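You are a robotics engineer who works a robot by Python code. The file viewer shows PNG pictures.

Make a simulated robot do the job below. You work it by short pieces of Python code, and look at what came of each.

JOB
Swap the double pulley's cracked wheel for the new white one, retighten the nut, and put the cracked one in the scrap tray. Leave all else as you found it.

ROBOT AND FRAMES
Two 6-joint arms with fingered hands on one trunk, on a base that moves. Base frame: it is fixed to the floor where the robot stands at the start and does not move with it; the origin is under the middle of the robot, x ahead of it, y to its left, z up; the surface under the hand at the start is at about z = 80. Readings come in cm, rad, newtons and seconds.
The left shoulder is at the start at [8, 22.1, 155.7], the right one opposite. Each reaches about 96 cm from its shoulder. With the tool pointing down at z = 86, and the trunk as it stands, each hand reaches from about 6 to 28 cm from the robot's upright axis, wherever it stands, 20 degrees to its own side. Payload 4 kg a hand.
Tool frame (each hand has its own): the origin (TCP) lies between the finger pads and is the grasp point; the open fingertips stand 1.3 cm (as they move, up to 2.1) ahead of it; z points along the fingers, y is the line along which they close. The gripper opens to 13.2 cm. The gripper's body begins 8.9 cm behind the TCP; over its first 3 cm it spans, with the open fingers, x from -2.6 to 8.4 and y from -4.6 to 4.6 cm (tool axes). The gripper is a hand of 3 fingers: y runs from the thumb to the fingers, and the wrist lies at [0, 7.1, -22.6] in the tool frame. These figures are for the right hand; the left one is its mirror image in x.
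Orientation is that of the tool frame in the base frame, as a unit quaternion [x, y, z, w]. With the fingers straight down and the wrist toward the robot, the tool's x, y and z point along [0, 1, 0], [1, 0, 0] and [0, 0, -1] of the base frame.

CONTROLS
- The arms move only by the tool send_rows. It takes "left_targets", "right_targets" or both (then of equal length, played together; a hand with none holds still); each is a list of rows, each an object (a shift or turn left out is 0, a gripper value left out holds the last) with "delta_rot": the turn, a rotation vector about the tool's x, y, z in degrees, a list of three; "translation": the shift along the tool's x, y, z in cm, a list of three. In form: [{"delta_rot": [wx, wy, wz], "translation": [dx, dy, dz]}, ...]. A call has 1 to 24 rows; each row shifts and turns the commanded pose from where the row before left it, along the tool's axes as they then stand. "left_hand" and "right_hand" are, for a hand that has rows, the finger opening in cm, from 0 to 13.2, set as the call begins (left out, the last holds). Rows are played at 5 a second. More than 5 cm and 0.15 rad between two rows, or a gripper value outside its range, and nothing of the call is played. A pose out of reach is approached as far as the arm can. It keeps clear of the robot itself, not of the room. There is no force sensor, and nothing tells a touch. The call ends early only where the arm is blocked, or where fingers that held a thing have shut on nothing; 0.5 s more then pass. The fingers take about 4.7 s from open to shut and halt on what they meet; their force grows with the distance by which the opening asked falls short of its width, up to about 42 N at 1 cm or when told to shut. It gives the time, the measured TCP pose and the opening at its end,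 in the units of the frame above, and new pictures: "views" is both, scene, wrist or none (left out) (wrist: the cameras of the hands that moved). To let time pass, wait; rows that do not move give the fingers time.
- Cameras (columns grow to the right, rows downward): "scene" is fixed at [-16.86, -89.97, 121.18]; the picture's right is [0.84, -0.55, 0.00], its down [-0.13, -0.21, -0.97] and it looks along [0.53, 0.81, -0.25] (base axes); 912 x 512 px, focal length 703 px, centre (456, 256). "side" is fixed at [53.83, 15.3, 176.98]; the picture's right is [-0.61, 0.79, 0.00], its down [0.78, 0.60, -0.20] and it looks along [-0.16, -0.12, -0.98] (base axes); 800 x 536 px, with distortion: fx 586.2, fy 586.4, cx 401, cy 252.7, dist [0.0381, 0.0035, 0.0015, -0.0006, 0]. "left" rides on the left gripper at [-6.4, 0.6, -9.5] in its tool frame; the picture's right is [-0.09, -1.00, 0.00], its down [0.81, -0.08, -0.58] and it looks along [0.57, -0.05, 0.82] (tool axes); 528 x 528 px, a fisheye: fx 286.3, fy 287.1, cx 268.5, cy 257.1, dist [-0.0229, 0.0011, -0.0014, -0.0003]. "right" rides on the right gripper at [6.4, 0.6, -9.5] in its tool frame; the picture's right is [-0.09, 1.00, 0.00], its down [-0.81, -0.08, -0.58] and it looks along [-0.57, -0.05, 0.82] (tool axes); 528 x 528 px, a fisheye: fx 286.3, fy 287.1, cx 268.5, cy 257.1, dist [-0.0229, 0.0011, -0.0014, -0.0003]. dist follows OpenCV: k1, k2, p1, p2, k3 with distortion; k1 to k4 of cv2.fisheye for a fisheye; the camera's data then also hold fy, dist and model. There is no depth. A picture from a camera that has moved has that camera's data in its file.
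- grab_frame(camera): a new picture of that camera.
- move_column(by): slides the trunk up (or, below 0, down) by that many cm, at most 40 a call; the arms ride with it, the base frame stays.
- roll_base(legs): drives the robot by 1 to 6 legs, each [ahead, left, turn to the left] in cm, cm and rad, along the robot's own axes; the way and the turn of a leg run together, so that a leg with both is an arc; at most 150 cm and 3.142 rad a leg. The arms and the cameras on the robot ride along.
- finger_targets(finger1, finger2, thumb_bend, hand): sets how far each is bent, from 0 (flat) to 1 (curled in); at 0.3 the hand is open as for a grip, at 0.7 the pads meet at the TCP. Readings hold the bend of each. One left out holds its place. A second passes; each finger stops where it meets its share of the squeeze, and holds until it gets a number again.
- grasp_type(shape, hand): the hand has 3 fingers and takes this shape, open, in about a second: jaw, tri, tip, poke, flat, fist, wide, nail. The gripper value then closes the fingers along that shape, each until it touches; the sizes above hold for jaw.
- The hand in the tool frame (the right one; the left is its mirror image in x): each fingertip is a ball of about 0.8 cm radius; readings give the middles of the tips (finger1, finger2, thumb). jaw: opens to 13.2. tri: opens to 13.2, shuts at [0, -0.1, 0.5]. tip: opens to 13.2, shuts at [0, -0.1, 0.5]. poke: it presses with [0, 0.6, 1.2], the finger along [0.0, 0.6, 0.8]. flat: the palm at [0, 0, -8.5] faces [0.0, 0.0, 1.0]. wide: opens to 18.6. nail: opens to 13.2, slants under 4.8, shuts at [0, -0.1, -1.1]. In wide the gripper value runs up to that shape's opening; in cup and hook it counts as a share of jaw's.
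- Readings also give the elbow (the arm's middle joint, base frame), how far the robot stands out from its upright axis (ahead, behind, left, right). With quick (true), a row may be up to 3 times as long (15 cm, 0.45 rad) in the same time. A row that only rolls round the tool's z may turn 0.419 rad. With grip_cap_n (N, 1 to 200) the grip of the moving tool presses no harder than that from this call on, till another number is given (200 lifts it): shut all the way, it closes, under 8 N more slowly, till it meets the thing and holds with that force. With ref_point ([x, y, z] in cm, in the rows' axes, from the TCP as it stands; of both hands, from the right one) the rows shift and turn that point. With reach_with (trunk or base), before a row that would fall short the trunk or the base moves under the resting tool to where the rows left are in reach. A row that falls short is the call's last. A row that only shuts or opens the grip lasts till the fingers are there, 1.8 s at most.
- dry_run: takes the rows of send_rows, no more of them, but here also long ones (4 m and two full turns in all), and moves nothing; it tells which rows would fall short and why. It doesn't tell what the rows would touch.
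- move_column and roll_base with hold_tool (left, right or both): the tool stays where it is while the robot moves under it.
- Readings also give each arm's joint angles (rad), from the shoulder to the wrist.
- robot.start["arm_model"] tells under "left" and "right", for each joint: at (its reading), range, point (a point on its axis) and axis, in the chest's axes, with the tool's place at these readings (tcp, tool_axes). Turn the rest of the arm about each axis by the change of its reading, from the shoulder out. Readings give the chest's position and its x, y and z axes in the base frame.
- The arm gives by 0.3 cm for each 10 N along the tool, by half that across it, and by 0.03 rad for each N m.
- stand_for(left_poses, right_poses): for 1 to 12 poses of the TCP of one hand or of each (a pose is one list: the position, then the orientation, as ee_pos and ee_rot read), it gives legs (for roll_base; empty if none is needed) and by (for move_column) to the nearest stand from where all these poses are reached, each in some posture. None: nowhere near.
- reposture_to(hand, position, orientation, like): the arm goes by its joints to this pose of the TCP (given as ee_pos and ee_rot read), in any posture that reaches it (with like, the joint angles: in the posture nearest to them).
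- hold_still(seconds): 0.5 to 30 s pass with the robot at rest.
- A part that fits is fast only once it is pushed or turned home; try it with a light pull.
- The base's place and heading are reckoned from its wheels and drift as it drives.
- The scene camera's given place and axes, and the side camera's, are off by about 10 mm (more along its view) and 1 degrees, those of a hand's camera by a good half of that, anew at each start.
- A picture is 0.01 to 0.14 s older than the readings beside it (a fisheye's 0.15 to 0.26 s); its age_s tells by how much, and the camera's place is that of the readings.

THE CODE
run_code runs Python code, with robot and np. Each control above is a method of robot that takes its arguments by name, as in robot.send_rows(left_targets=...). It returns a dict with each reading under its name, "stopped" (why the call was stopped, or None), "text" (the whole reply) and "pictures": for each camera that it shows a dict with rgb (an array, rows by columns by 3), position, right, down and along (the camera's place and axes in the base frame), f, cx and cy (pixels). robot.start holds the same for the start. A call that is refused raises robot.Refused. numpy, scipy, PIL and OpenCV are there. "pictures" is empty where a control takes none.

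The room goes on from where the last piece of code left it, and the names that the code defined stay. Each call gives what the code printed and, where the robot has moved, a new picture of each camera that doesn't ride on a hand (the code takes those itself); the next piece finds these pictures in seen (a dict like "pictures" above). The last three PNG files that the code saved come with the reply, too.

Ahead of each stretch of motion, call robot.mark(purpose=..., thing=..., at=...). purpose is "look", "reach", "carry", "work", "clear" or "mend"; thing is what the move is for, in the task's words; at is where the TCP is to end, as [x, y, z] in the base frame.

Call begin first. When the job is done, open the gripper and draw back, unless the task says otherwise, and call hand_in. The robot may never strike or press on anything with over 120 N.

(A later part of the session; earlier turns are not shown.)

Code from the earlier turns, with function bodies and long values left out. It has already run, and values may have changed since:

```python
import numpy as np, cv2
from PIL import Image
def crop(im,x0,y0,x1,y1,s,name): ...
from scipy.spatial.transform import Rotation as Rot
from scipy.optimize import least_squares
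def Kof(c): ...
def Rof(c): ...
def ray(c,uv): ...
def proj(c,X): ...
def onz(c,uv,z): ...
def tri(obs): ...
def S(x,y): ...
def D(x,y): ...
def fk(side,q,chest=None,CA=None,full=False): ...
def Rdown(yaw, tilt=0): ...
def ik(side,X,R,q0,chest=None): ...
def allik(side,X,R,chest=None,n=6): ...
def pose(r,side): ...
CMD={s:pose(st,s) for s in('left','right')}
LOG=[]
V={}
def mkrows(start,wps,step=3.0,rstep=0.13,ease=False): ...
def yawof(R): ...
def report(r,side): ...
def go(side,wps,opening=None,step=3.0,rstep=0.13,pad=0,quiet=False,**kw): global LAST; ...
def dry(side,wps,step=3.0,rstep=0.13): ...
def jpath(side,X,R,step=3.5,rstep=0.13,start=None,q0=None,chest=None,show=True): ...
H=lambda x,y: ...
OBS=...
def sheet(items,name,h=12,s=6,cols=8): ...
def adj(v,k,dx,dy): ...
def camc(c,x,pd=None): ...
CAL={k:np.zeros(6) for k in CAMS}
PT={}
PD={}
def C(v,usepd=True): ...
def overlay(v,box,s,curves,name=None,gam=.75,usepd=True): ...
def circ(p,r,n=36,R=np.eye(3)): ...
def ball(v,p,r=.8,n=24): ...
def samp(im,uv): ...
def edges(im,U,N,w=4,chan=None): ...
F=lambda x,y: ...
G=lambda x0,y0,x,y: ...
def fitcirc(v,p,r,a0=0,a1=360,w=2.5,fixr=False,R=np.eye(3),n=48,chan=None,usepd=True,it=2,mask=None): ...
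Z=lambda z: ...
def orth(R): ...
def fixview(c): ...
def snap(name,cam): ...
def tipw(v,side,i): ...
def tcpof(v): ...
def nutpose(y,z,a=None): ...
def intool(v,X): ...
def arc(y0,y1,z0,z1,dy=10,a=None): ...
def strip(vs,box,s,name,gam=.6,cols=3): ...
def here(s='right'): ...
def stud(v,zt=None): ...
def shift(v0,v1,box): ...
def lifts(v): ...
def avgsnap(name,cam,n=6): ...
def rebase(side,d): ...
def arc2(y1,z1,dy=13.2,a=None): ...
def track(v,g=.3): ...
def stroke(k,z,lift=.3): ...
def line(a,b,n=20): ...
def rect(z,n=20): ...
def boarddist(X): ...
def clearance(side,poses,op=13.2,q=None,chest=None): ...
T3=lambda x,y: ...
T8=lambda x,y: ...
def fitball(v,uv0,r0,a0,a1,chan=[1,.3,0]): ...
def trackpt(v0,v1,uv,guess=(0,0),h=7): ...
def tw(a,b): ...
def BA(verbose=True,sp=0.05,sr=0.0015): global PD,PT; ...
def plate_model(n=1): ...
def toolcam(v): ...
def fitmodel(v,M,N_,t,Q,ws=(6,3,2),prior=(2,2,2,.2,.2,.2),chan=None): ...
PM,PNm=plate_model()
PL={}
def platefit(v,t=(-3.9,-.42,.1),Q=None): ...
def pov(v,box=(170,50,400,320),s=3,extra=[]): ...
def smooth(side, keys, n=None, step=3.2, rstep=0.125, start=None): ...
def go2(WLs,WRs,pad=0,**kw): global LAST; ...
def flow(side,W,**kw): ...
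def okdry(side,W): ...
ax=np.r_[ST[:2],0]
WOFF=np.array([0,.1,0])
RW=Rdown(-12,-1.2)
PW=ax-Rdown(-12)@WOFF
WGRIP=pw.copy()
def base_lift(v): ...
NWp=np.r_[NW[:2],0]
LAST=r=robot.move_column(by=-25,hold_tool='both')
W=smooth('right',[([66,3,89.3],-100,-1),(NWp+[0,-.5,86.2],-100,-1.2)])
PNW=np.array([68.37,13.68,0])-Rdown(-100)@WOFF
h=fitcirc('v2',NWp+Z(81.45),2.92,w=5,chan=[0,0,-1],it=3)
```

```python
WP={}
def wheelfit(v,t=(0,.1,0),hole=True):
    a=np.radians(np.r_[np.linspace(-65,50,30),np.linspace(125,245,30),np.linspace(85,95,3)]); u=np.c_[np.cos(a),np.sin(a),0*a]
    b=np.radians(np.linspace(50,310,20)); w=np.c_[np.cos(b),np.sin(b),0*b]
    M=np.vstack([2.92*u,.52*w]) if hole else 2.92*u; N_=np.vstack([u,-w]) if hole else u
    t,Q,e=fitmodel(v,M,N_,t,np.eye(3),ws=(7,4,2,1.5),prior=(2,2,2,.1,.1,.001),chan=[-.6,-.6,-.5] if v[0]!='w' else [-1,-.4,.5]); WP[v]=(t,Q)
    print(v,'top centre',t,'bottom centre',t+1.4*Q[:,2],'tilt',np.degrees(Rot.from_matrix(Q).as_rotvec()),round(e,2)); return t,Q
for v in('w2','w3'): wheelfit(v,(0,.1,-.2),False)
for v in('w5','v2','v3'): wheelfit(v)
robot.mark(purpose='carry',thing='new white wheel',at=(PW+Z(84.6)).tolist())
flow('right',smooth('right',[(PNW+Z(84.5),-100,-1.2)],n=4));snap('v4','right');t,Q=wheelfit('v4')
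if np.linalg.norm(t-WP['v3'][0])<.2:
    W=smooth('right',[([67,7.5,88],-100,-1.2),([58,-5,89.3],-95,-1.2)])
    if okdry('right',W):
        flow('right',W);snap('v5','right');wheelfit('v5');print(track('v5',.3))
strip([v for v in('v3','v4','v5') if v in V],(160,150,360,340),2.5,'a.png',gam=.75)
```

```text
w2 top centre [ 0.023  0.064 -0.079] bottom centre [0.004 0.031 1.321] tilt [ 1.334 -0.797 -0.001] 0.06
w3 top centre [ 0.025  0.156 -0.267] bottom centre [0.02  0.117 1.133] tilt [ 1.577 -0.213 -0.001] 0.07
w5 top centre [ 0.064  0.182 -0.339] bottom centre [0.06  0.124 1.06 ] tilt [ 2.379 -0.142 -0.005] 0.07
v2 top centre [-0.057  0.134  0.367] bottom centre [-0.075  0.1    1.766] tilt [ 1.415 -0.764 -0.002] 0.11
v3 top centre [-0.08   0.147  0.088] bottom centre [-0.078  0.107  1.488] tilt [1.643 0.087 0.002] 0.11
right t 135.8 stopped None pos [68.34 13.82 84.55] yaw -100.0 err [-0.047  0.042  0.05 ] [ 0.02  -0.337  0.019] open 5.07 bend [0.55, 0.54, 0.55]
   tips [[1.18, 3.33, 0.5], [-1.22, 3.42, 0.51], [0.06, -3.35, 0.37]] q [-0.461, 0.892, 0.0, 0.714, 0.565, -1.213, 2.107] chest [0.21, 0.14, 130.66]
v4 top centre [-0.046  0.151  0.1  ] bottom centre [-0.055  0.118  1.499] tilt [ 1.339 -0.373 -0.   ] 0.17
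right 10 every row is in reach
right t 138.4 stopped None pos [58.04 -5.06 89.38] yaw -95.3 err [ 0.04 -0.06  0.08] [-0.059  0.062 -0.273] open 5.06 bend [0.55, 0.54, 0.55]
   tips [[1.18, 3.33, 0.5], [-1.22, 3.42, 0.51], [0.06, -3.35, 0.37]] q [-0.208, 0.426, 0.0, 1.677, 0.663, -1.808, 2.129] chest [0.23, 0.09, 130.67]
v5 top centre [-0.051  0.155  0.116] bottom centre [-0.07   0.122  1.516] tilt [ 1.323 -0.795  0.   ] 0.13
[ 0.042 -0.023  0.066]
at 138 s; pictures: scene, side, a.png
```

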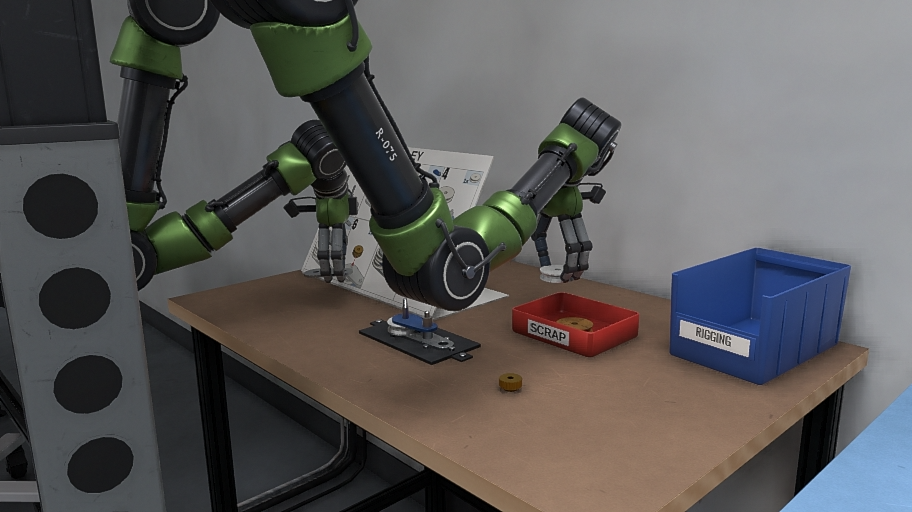

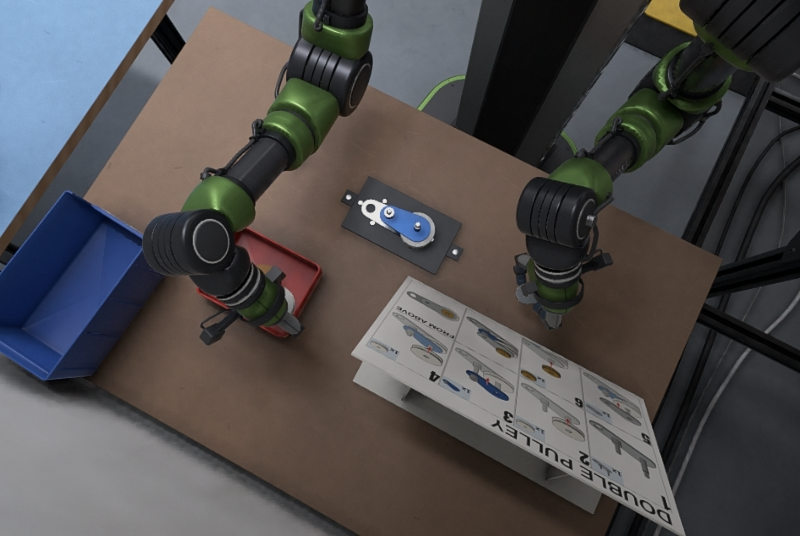

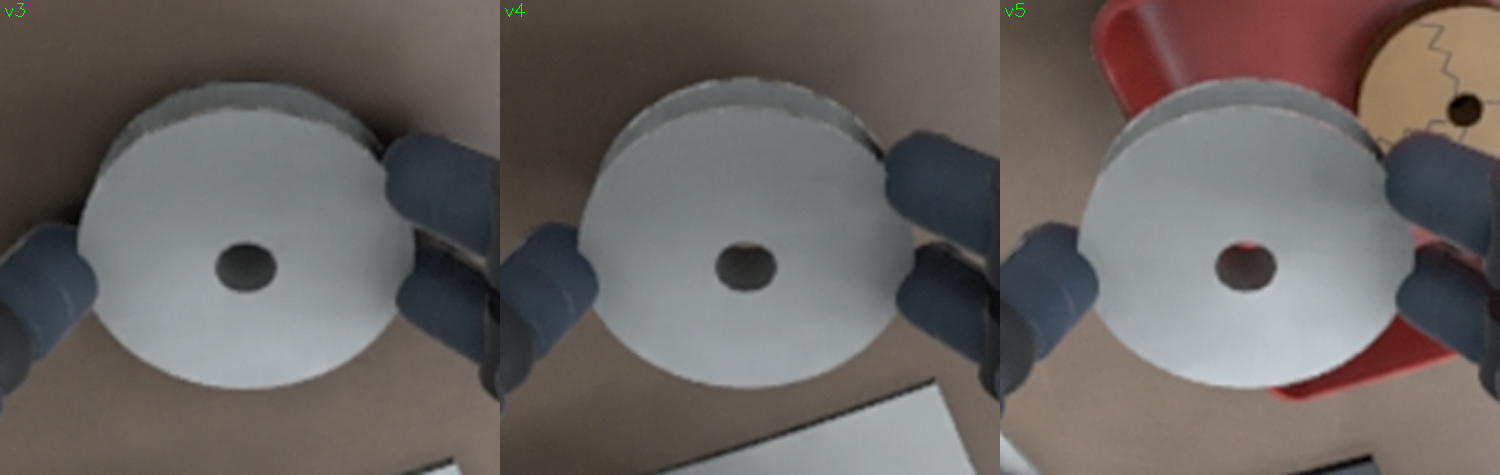

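```python
LAST=r=robot.move_column(by=25,hold_tool='both');LOG.append(r);report(r,'left');report(r,'right')
snap('v6','right');print(track('v6',.3));t,Q=wheelfit('v6')
PW2=ax-RW@np.array([-.06,.125,1.5]);PW2[2]=0;print(PW2,WGRIP)
W=smooth('right',[([46,-6,89.8],-58,-1.2),([36.3,1.2,89.5],-23,-1.2),(PW2+Z(88.5),-12,-1.2)],step=2.8)
clearance('right',W[::2],5.1)
if not r['stopped'] and okdry('right',W):
    flow('right',W,pad=1);snap('v7','right');snap('sv7','scene');snap('l9','left');print(V['v7']['tcp'][0]-CMD['right'][0]);wheelfit('v7');platefit('l9');base_lift('sv7')
    overlay('v7',(60,30,460,400),3,[PT[k] for k in PT],'a.png');strip(['sw5','sv7'],(365,270,455,350),8,'b.png',gam=.75)
OBS['w1']=dict(screwL=H(405,181),screwR=H(656,611),c3=H(305,295),c4=H(571,140),c1=H(550,631),pegA=H(660,506),pegB=H(640,585),stud=H(515,452),nutT=H(681,754),pin2=H(599,565))
sheet([('w1',k,uv) for k,uv in OBS['w1'].items()],'c.png',s=10,cols=5)
```

```text
left t 142.6 stopped None pos [32.34 24.86 86.34] yaw -125.7 err [ 0.069 -0.142  0.026] [ 0.038 -0.253  0.253] open 3.26 bend [0.61, 0.61, 0.6]
   tips [[-1.17, 2.33, 0.48], [1.15, 2.34, 0.48], [0.03, -2.5, 0.41]] q [-0.143, -0.44, 0.0, 1.787, -0.698, -1.091, -1.799] chest [0.29, -0.0, 155.7]
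right t 142.6 stopped None pos [58.12 -5.03 89.31] yaw -95.2 err [ 0.107 -0.023 -0.01 ] [-0.074 -0.28  -0.155] open 5.07 bend [0.55, 0.54, 0.55]
   tips [[1.18, 3.33, 0.5], [-1.22, 3.42, 0.51], [0.06, -3.35, 0.37]] q [-0.209, 0.379, 0.0, 1.004, 0.686, -1.234, 1.682] chest [0.29, -0.0, 155.7]
[ 0.057 -0.003 -0.025]
v6 top centre [-0.062  0.152  0.127] bottom centre [-0.082  0.122  1.527] tilt [ 1.246 -0.796  0.   ] 0.15
[34.246  4.231  0.   ] [34.299  4.131 84.196]
[56.766 -5.273 89.398] yaw -91 [-0.21  0.36  1.03  0.69 -1.29  1.64] e 0.00 tips 14.0 minz 88.9 cam 18.6 hand 15.1 forearm 22.7
[52.314 -5.84  89.646] yaw -78 [-0.21  0.26  1.18  0.68 -1.47  1.49] e 0.00 tips 11.9 minz 89.2 cam 15.6 hand 15.0 forearm 23.3
[48.101 -5.994 89.781] yaw -65 [-0.23  0.18  1.3   0.66 -1.63  1.35] e 0.00 tips 11.3 minz 89.3 cam 12.8 hand 15.5 forearm 23.5
[44.099 -5.607 89.791] yaw -52 [-0.27  0.11  1.38  0.63 -1.75  1.21] e 0.00 tips 11.8 minz 89.3 cam 10.9 hand 16.2 forearm 23.2
[40.204 -2.936 89.712] yaw -38 [-0.38  0.07  1.43  0.6  -1.83  1.11] e 0.00 tips 11.7 minz 89.2 cam 9.4 hand 15.9 forearm 21.1
[36.795  0.644 89.539] yaw -25 [-0.52  0.07  1.43  0.57 -1.88  1.03] e 0.00 tips 9.4 minz 89.1 cam 11.1 hand 15.8 forearm 19.0
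[34.579  3.652 88.728] yaw -14 [-0.63  0.09  1.37  0.53 -1.9   0.94] e 0.00 tips 7.8 minz 88.3 cam 13.2 hand 16.0 forearm 17.6
right 14 every row is in reach
right t 146.1 stopped None pos [34.2   4.13 88.51] yaw -12.1 err [-0.046 -0.101  0.01 ] [ 0.098 -0.276 -0.088] open 5.07 bend [0.55, 0.54, 0.55]
   tips [[1.18, 3.33, 0.5], [-1.22, 3.42, 0.51], [0.06, -3.35, 0.37]] q [-0.653, 0.094, 0.0, 1.37, 0.524, -1.897, 0.923] chest [0.21, 0.15, 155.63]
[-0.026 -0.084  0.053]
v7 top centre [-0.105  0.15   0.136] bottom centre [-0.101  0.115  1.536] tilt [1.434 0.159 0.001] 0.1
l9 axle hole [-3.958 -0.237  0.185] pin hole [ 1.263  0.247 -0.074] rot [ 7.962  3.659 -1.507] 0.24
sv7 lower wheel, blue plate, eye [array([ 0.05, -0.01]), array([ 0.01, -0.01]), array([-0.01, -0.  ])]
at 146 s; pictures: scene, side, a.png, b.png, c.png
```

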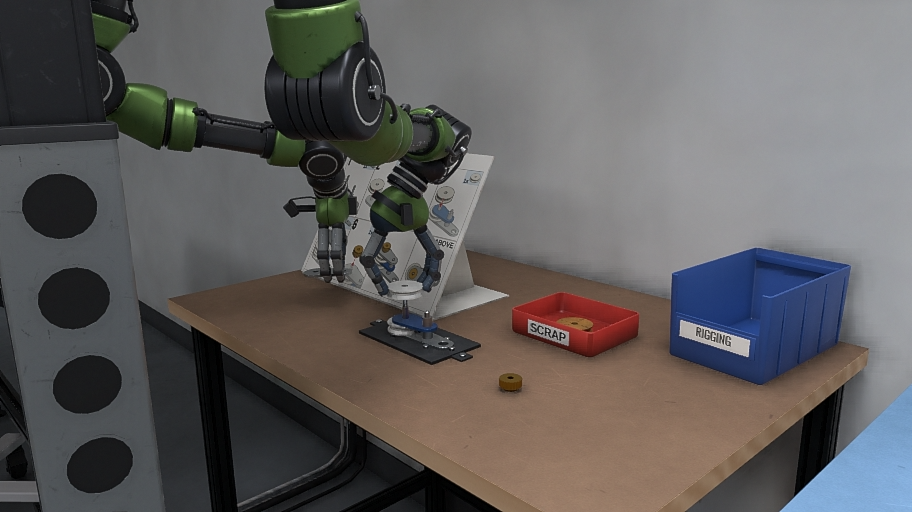

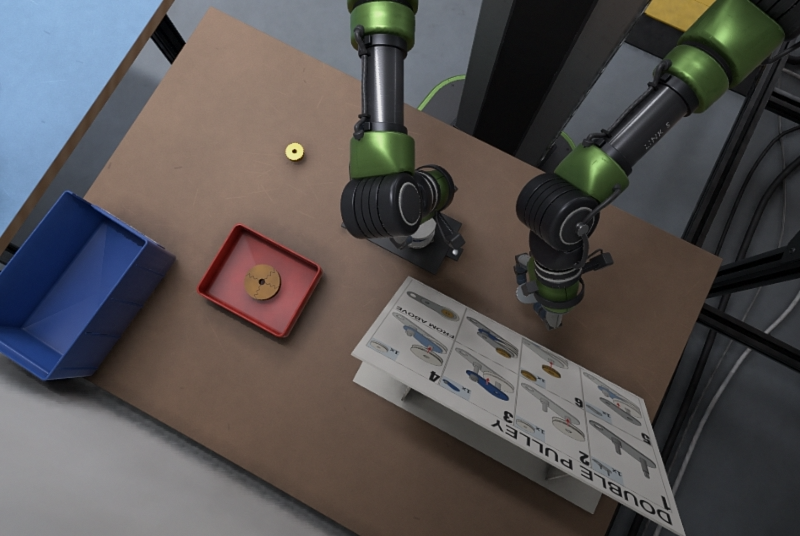

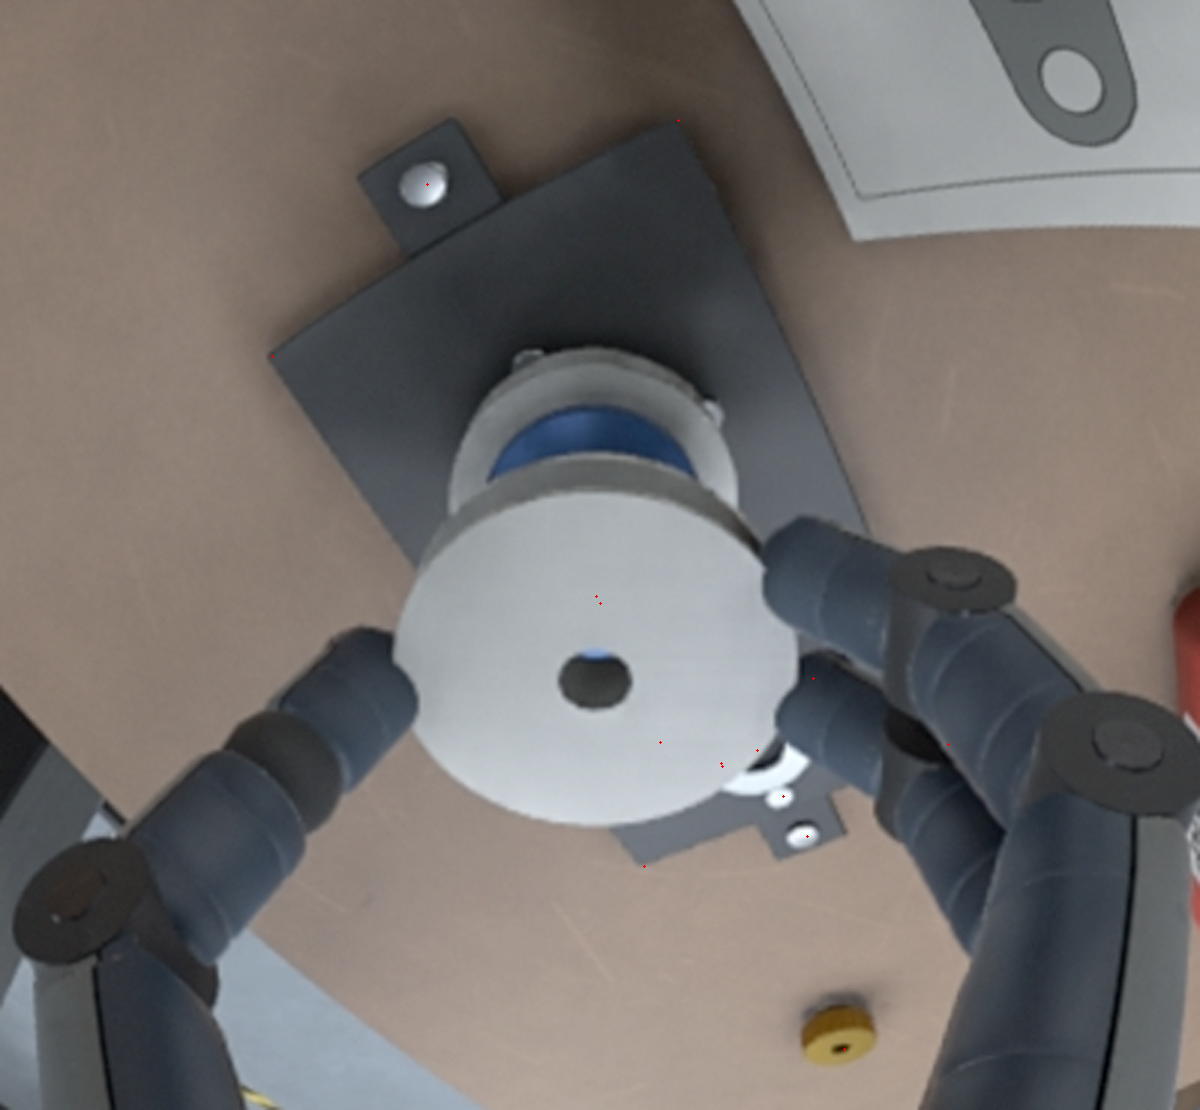

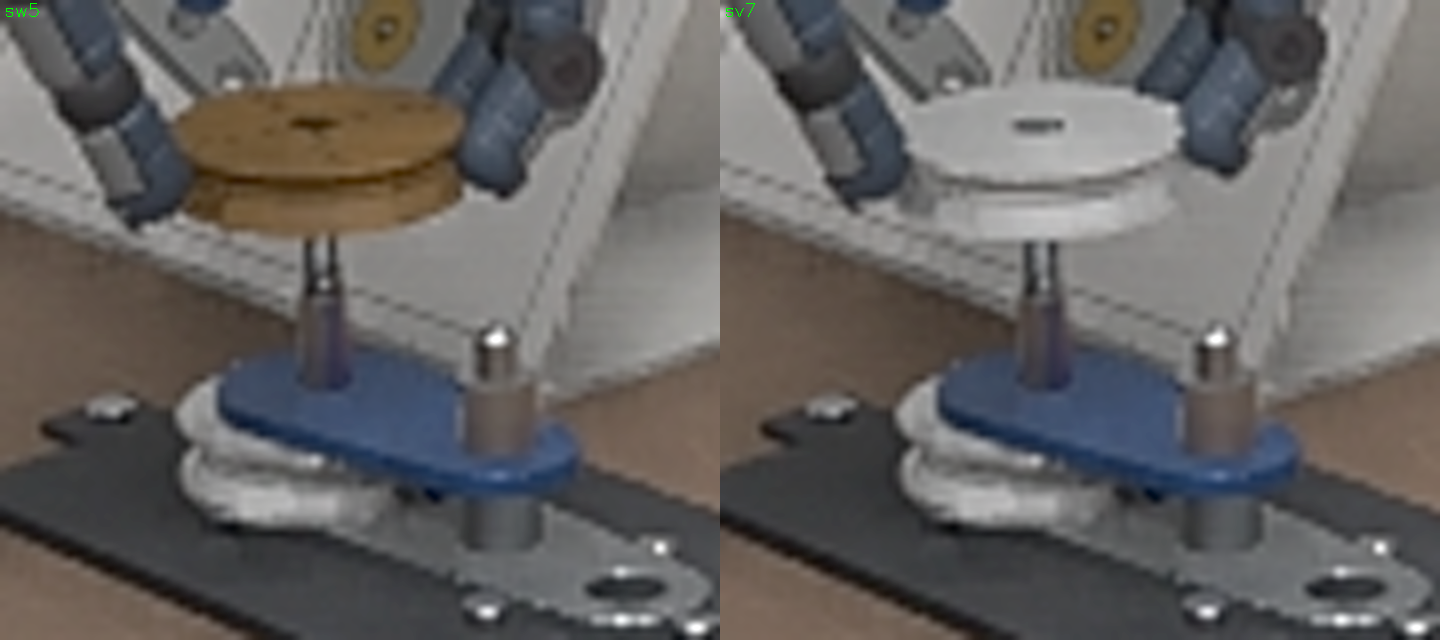

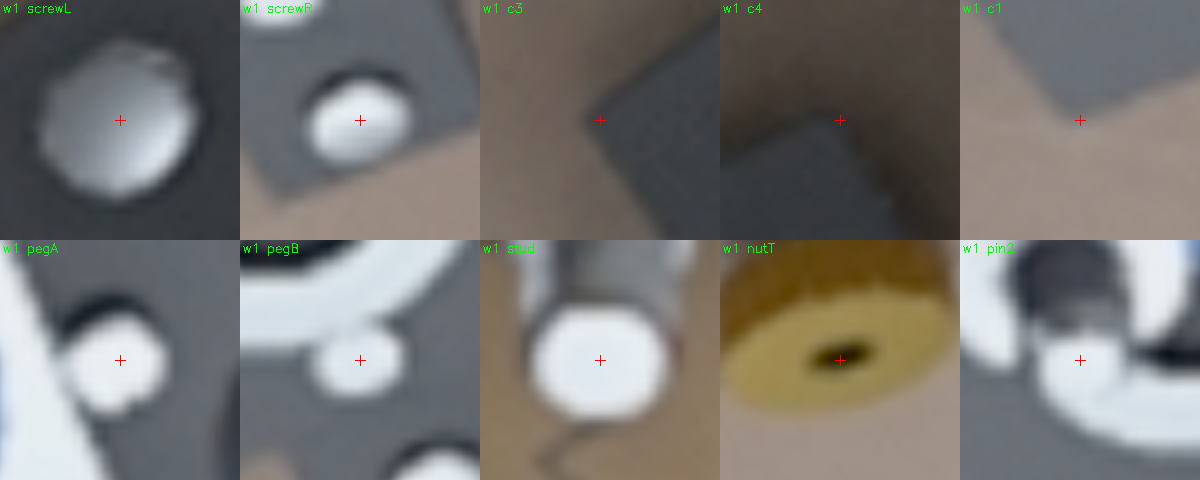

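```python
for k,dx,dy in[('screwL',-2,3),('screwR',0,1),('c3',-19,4),('c4',-6,-3),('c1',-9,7),('pegA',-4,2),('pegB',-2,0),('nutT',1,-3),('pin2',2,5)]: adj('w1',k,dx*.6,dy*.6)
BA(False); ST=PT['stud'].copy();PN=PT['pin2'].copy();print(ST,PN,PT['nutT'],CAL['right'],CAL['left'])
def locate(v,ref,keys=None,extra={},h=8,verbose=True):
    cr=C(ref); c0=C(v,False); X={k:PT[k] for k in (keys or OBS[ref])}; X.update(extra); pd=np.zeros(6)
    A=cv2.GaussianBlur(V[ref]['rgb'].astype(float),(0,0),.8);B=cv2.GaussianBlur(V[v]['rgb'].astype(float),(0,0),.8)
    yy,xx=np.mgrid[-h:h+1,-h:h+1]; G_=np.stack([xx,yy],-1).reshape(-1,2).astype(float)
    for it in range(2):
        c=camc(V[v],CAL[V[v]['cam']],pd); ob={}
        for k,x in X.items():
            u=proj(c,x)
            if not(h<u[0]<528-h and h<u[1]<528-h): continue
            a=samp(A,proj(cr,onz(c,u+G_,x[2])))
            s=least_squares(lambda d:(samp(B,u+G_+d[:2])*d[2]+d[3]-a).ravel(),[.01,.01,1,0],loss='soft_l1',f_scale=5)
            b=samp(B,u+G_+s.x[:2]); cc=np.corrcoef((a-a.mean(0)).ravel(),(b-b.mean(0)).ravel())[0,1]
            if cc>.85 and np.linalg.norm(s.x[:2])<7: ob[k]=u+s.x[:2]
        Xs=np.array([X[k] for k in ob]);Us=np.array(list(ob.values()))
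        s=least_squares(lambda d:np.r_[((proj(camc(V[v],CAL[V[v]['cam']],d),Xs)-Us)/.2).ravel(),d/np.array([.1]*3+[.002]*3)],pd,loss='soft_l1',x_scale=[.1]*3+[.002]*3); pd=s.x
    PD[v]=pd; p,R=tcpof(v)
    if verbose: print(v,'located',list(ob),'rms px %.2f'%(np.sqrt(np.mean(s.fun[:-6]**2))*.2),'tcp',p,'yaw %.2f'%yawof(R),'dR',np.degrees(pd[3:]))
    return p,R
FIX=['screwL','screwR','c3','c4','c1','pegB','nutT']
for v in('w2','w3','w5','v7'):
    p,R=locate(v,'w1',FIX); t,Q=WP[v]; print('   wheel top',p+R@t-ax,'bottom',p+R@(t+1.4*Q[:,2])-ax)
print(CMD['right'][0])
avgsnap('dv7','side',3);avgsnap('sv7','scene',3)
def plate_world(v): p,R=V[v]['tcp'];t,Q=PL[v]; return p+(t+PM@Q.T)@R.T
Image.fromarray(np.hstack([pov('l7'),pov('l9')])).save('a.png')
Image.fromarray(np.hstack([overlay('sw1',(295,250,360,295),11,[plate_world('l6')]),overlay('sv7',(295,250,360,295),11,[plate_world('l9')])])).save('b.png')
```

```text
[34.373  4.127 86.238] [35.316 -0.996 85.325] [ 36.082 -20.981  81.641] [ 0.667 -0.403 -0.657 -0.017 -0.006  0.011] [-0.127  0.34  -0.25   0.003  0.012  0.001]
w2 located ['screwL', 'screwR', 'c3', 'c4', 'c1', 'pegB', 'nutT'] rms px 0.21 tcp [34.296  4.086 84.275] yaw -11.70 dR [ 0.067 -0.011  0.308]
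   wheel top [-0.025 -0.044 84.356] bottom [-0.026 -0.059 82.956]
w3 located ['screwL', 'screwR', 'c3', 'c4', 'c1', 'pegB', 'nutT'] rms px 0.18 tcp [34.258  4.098 84.142] yaw -11.73 dR [ 0.099 -0.009  0.275]
   wheel top [ 0.023 -0.049 84.412] bottom [ 0.017 -0.047 83.012]
w5 located ['screwL', 'screwR', 'c3', 'c4', 'c1', 'pegB', 'nutT'] rms px 0.14 tcp [34.212  4.133 87.996] yaw -11.76 dR [ 0.219 -0.007  0.187]
   wheel top [ 0.008  0.019 88.339] bottom [-0.015  0.029 86.939]
v7 located ['screwL', 'screwR', 'c3', 'c4', 'c1', 'pegB', 'nutT'] rms px 0.19 tcp [34.306  4.125 88.528] yaw -11.88 dR [ 0.076 -0.037  0.216]
   wheel top [ 0.048 -0.149 88.396] bottom [ 0.05  -0.141 86.996]
[34.246  4.231 88.5  ]
at 146 s; pictures: a.png, b.png
```

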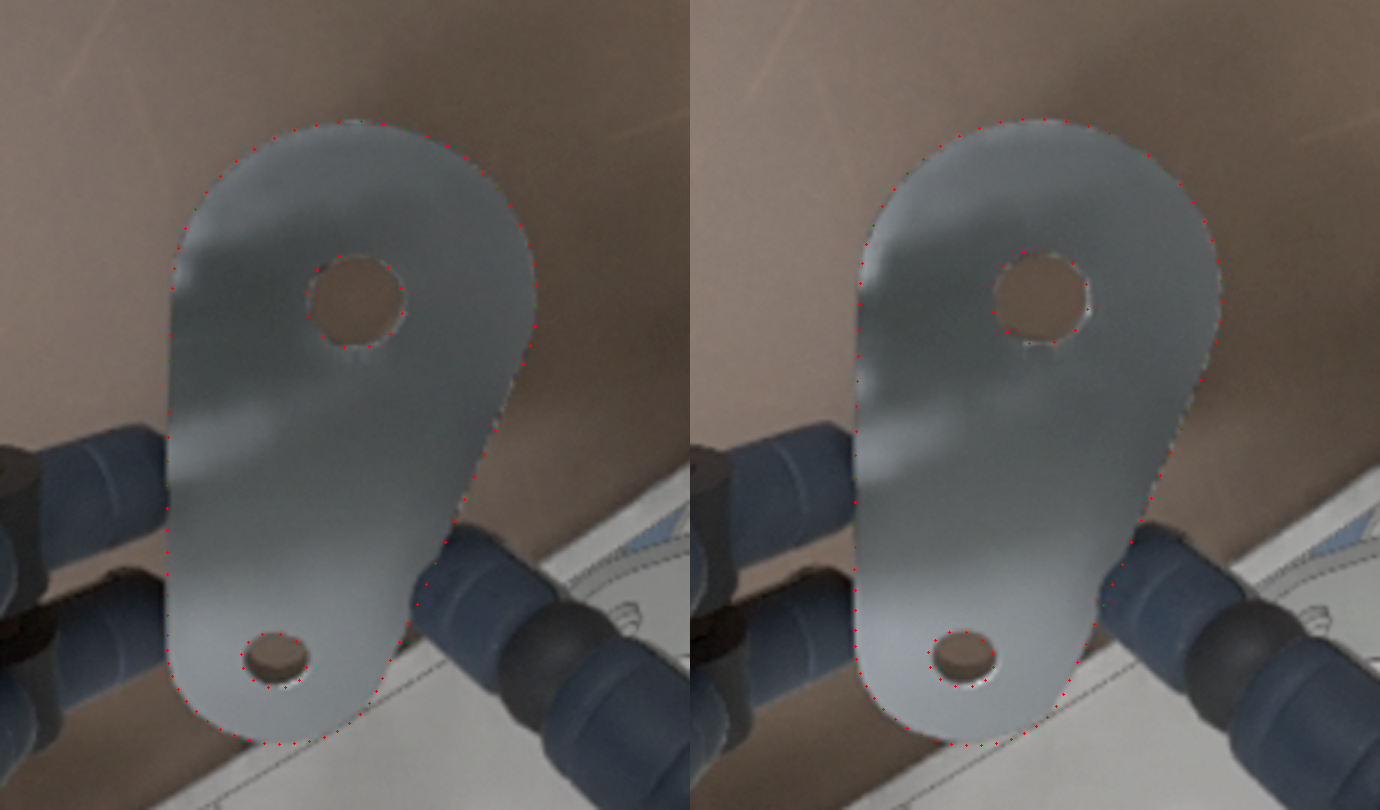

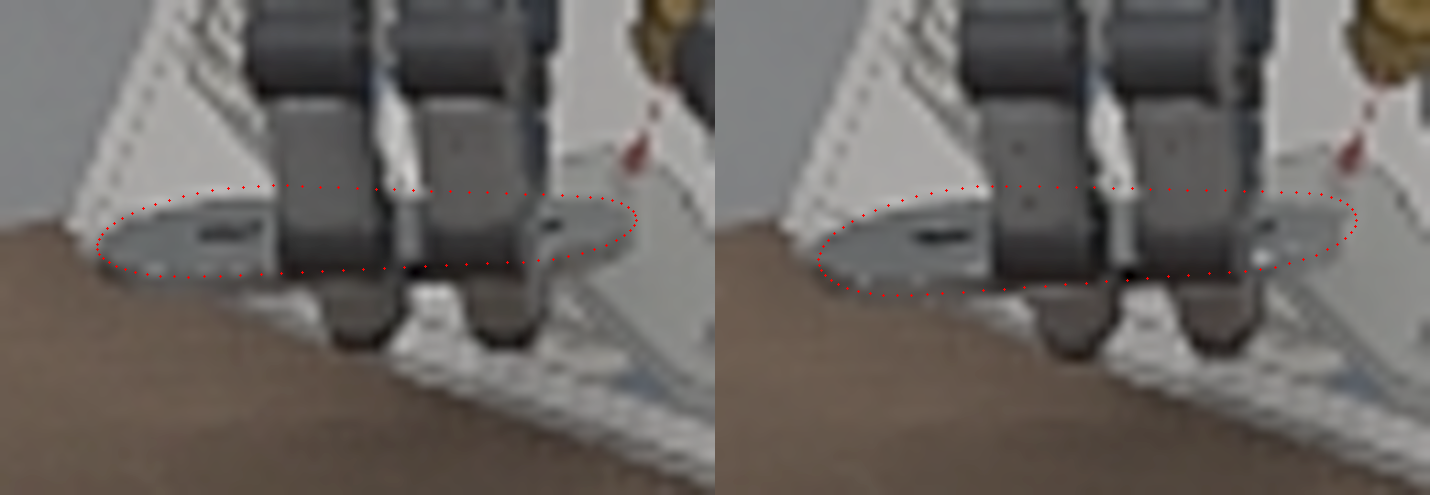

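```python
ax=np.array([34.37,4.115,0])
def wheelerr(v,sv):
    snap(v,'right');snap(sv,'scene'); t,Q=wheelfit(v,WP['v7'][0],hole=False); p,R=locate(v,'w1',FIX); b=p+R@(t+1.0*Q[:,2]); e=b-ax; print('   bore offset',e[:2],'bottom z %.2f'%(e[2]-.4)); base_lift(sv); return np.r_[e[:2],0]
p=CMD['right'][0]+[-.065,.115,0];p[2]=87.85
go('right',[(p,RW,.35)],pad=1); e=wheelerr('v8','sv8')
if np.linalg.norm(e)<.12:
    p=CMD['right'][0]-.6*e;p[2]=86.6
    go('right',[(p,RW,.32)],pad=1); e=wheelerr('v9','sv9')
strip([v for v in('v8','v9') if v in V],(160,130,360,340),3.5,'a.png',gam=.75);strip([v for v in('sv8','sv9') if v in V],(365,270,455,350),8,'b.png',gam=.75)
```

```text
right t 146.8 stopped None pos [34.28  4.27 88.02] yaw -12.1 err [ 0.099 -0.076  0.17 ] [ 0.098 -0.276 -0.088] open 5.07 bend [0.55, 0.54, 0.55]
   tips [[1.18, 3.33, 0.5], [-1.22, 3.42, 0.51], [0.06, -3.35, 0.37]] q [-0.654, 0.099, 0.0, 1.346, 0.522, -1.878, 0.915] chest [0.22, 0.16, 155.63]
v8 top centre [-0.097  0.154  0.13 ] bottom centre [-0.097  0.121  1.529] tilt [1.371 0.011 0.002] 0.09
v8 located ['screwL', 'screwR', 'c3', 'c4', 'c1', 'pegB', 'nutT'] rms px 0.28 tcp [34.193  4.199 88.096] yaw -11.90 dR [0.121 0.053 0.208]
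   bore offset [-0.043 -0.04 ] bottom z 86.57
sv8 lower wheel, blue plate, eye [array([ 0.06, -0.01]), array([0.01, 0.  ]), array([-0.01, -0.  ])]
right t 147.9 stopped None pos [34.27  4.41 86.75] yaw -12.1 err [0.064 0.04  0.15 ] [ 0.098 -0.276 -0.088] open 5.07 bend [0.55, 0.54, 0.55]
   tips [[1.18, 3.33, 0.5], [-1.22, 3.42, 0.51], [0.06, -3.35, 0.37]] q [-0.656, 0.112, 0.0, 1.293, 0.517, -1.843, 0.895] chest [0.21, 0.17, 155.63]
v9 top centre [-0.099  0.153  0.133] bottom centre [-0.098  0.117  1.533] tilt [1.443 0.036 0.   ] 0.09
v9 located ['screwL', 'screwR', 'c3', 'c4', 'c1', 'pegB', 'nutT'] rms px 0.12 tcp [34.174  4.364 86.846] yaw -11.81 dR [0.033 0.023 0.288]
   bore offset [-0.064  0.123] bottom z 85.32
sv9 lower wheel, blue plate, eye [array([ 0.04, -0.01]), array([ 0.01, -0.  ]), array([-0.01,  0.  ])]
at 148 s; pictures: scene, side, a.png, b.png
```

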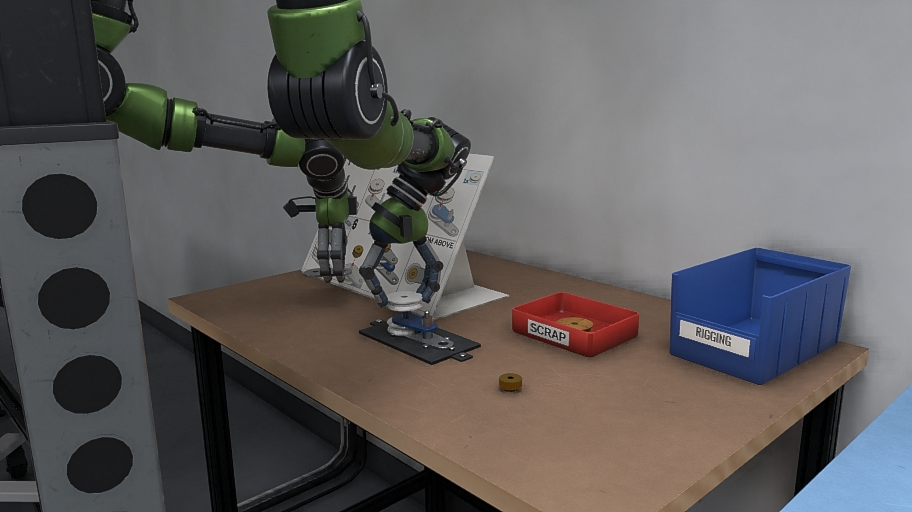

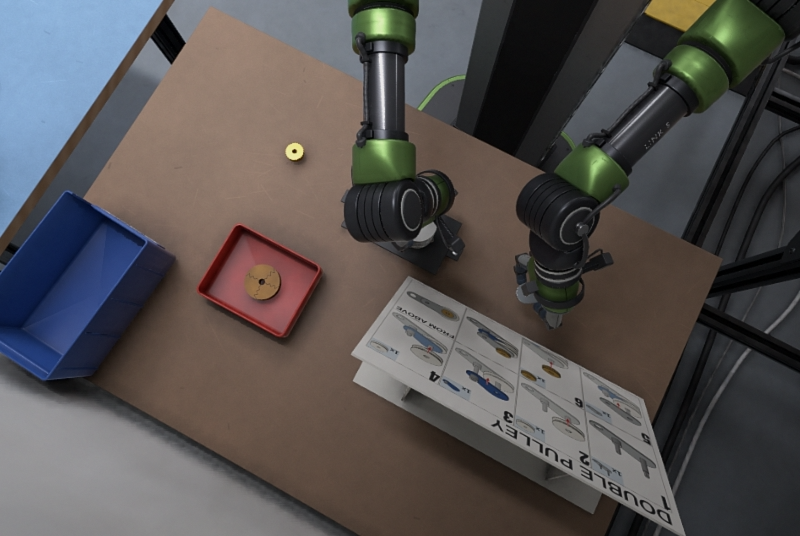

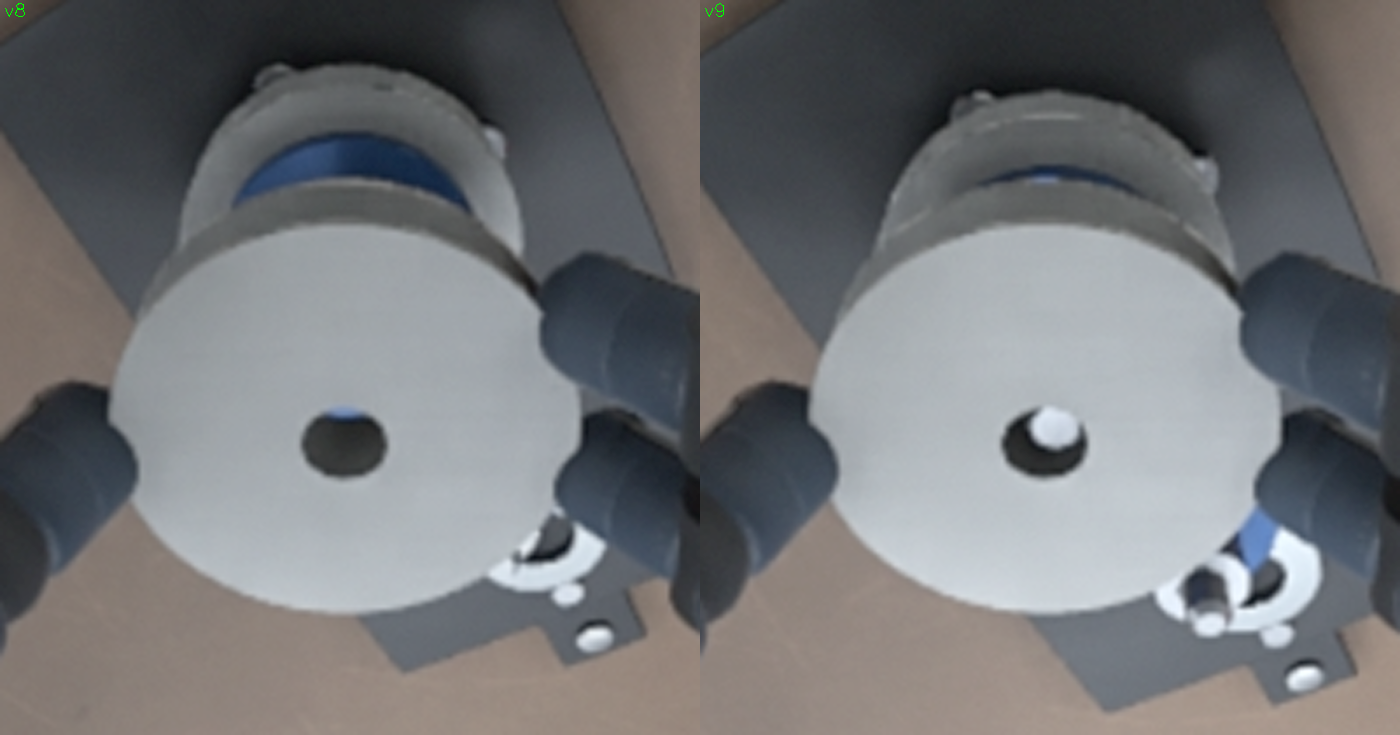

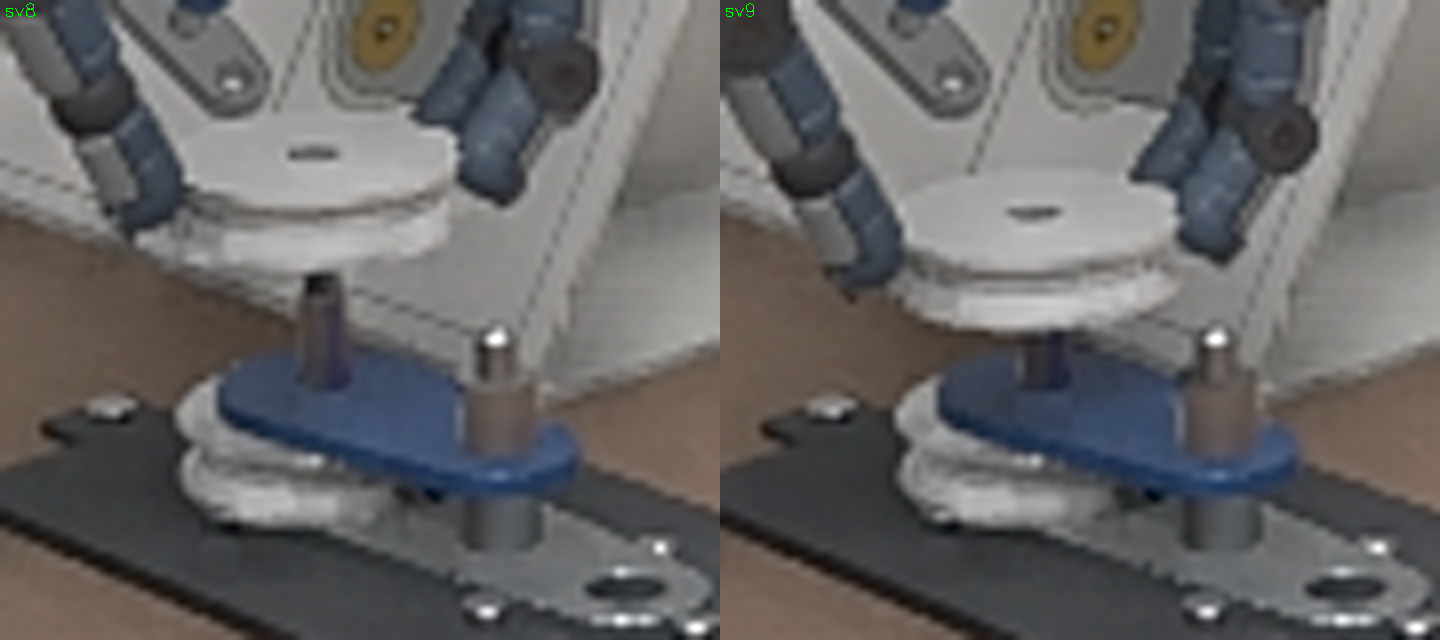

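```python
p=CMD['right'][0]+[.08,-.1,-.25]
go('right',[(p,RW,.35)],pad=1); e=wheelerr('v10','sv10')
if np.linalg.norm(e)<.11:
    p=CMD['right'][0]-.5*e+Z(-.65)
    go('right',[(p,RW,.23)],pad=1); e=wheelerr('v11','sv11')
strip([v for v in('v10','v11') if v in V],(160,130,360,340),3.5,'a.png',gam=.75);strip([v for v in('sv10','sv11') if v in V],(365,270,455,350),8,'b.png',gam=.75)
```

```text
right t 148.7 stopped None pos [34.31  4.27 86.5 ] yaw -12.1 err [0.024 0.    0.15 ] [ 0.098 -0.276 -0.088] open 5.07 bend [0.55, 0.54, 0.55]
   tips [[1.18, 3.33, 0.5], [-1.22, 3.42, 0.51], [0.06, -3.35, 0.37]] q [-0.653, 0.112, 0.0, 1.286, 0.515, -1.838, 0.89] chest [0.21, 0.16, 155.63]
v10 top centre [-0.096  0.154  0.13 ] bottom centre [-0.095  0.119  1.53 ] tilt [ 1.405  0.06  -0.   ] 0.09
v10 located ['screwL', 'screwR', 'c3', 'c4', 'c1', 'pegB', 'nutT'] rms px 0.26 tcp [34.199  4.248 86.408] yaw -11.80 dR [0.011 0.012 0.275]
   bore offset [-0.037  0.009] bottom z 84.88
sv10 lower wheel, blue plate, eye [array([ 0.04, -0.01]), array([0.01, 0.  ]), array([-0.01, -0.  ])]
right t 149.7 stopped None pos [34.24  4.32 85.75] yaw -12.1 err [-0.065  0.055  0.05 ] [ 0.098 -0.276 -0.088] open 5.07 bend [0.55, 0.54, 0.55]
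   tips [[1.18, 3.33, 0.5], [-1.22, 3.42, 0.51], [0.06, -3.35, 0.37]] q [-0.653, 0.117, 0.0, 1.258, 0.511, -1.819, 0.878] chest [0.22, 0.17, 155.63]
v11 top centre [-0.085  0.155  0.123] bottom centre [-0.106  0.121  1.522] tilt [ 1.392 -0.878 -0.001] 0.1
v11 located ['screwL', 'screwR', 'c3', 'c4', 'c1', 'pegB', 'nutT'] rms px 0.15 tcp [34.265  4.239 85.838] yaw -11.85 dR [ 0.049 -0.007  0.254]
   bore offset [ 0.029 -0.004] bottom z 84.32
sv11 lower wheel, blue plate, eye [array([ 0.04, -0.01]), array([0.  , 0.01]), array([-0.01, -0.  ])]
at 150 s; pictures: scene, side, a.png, b.png
```

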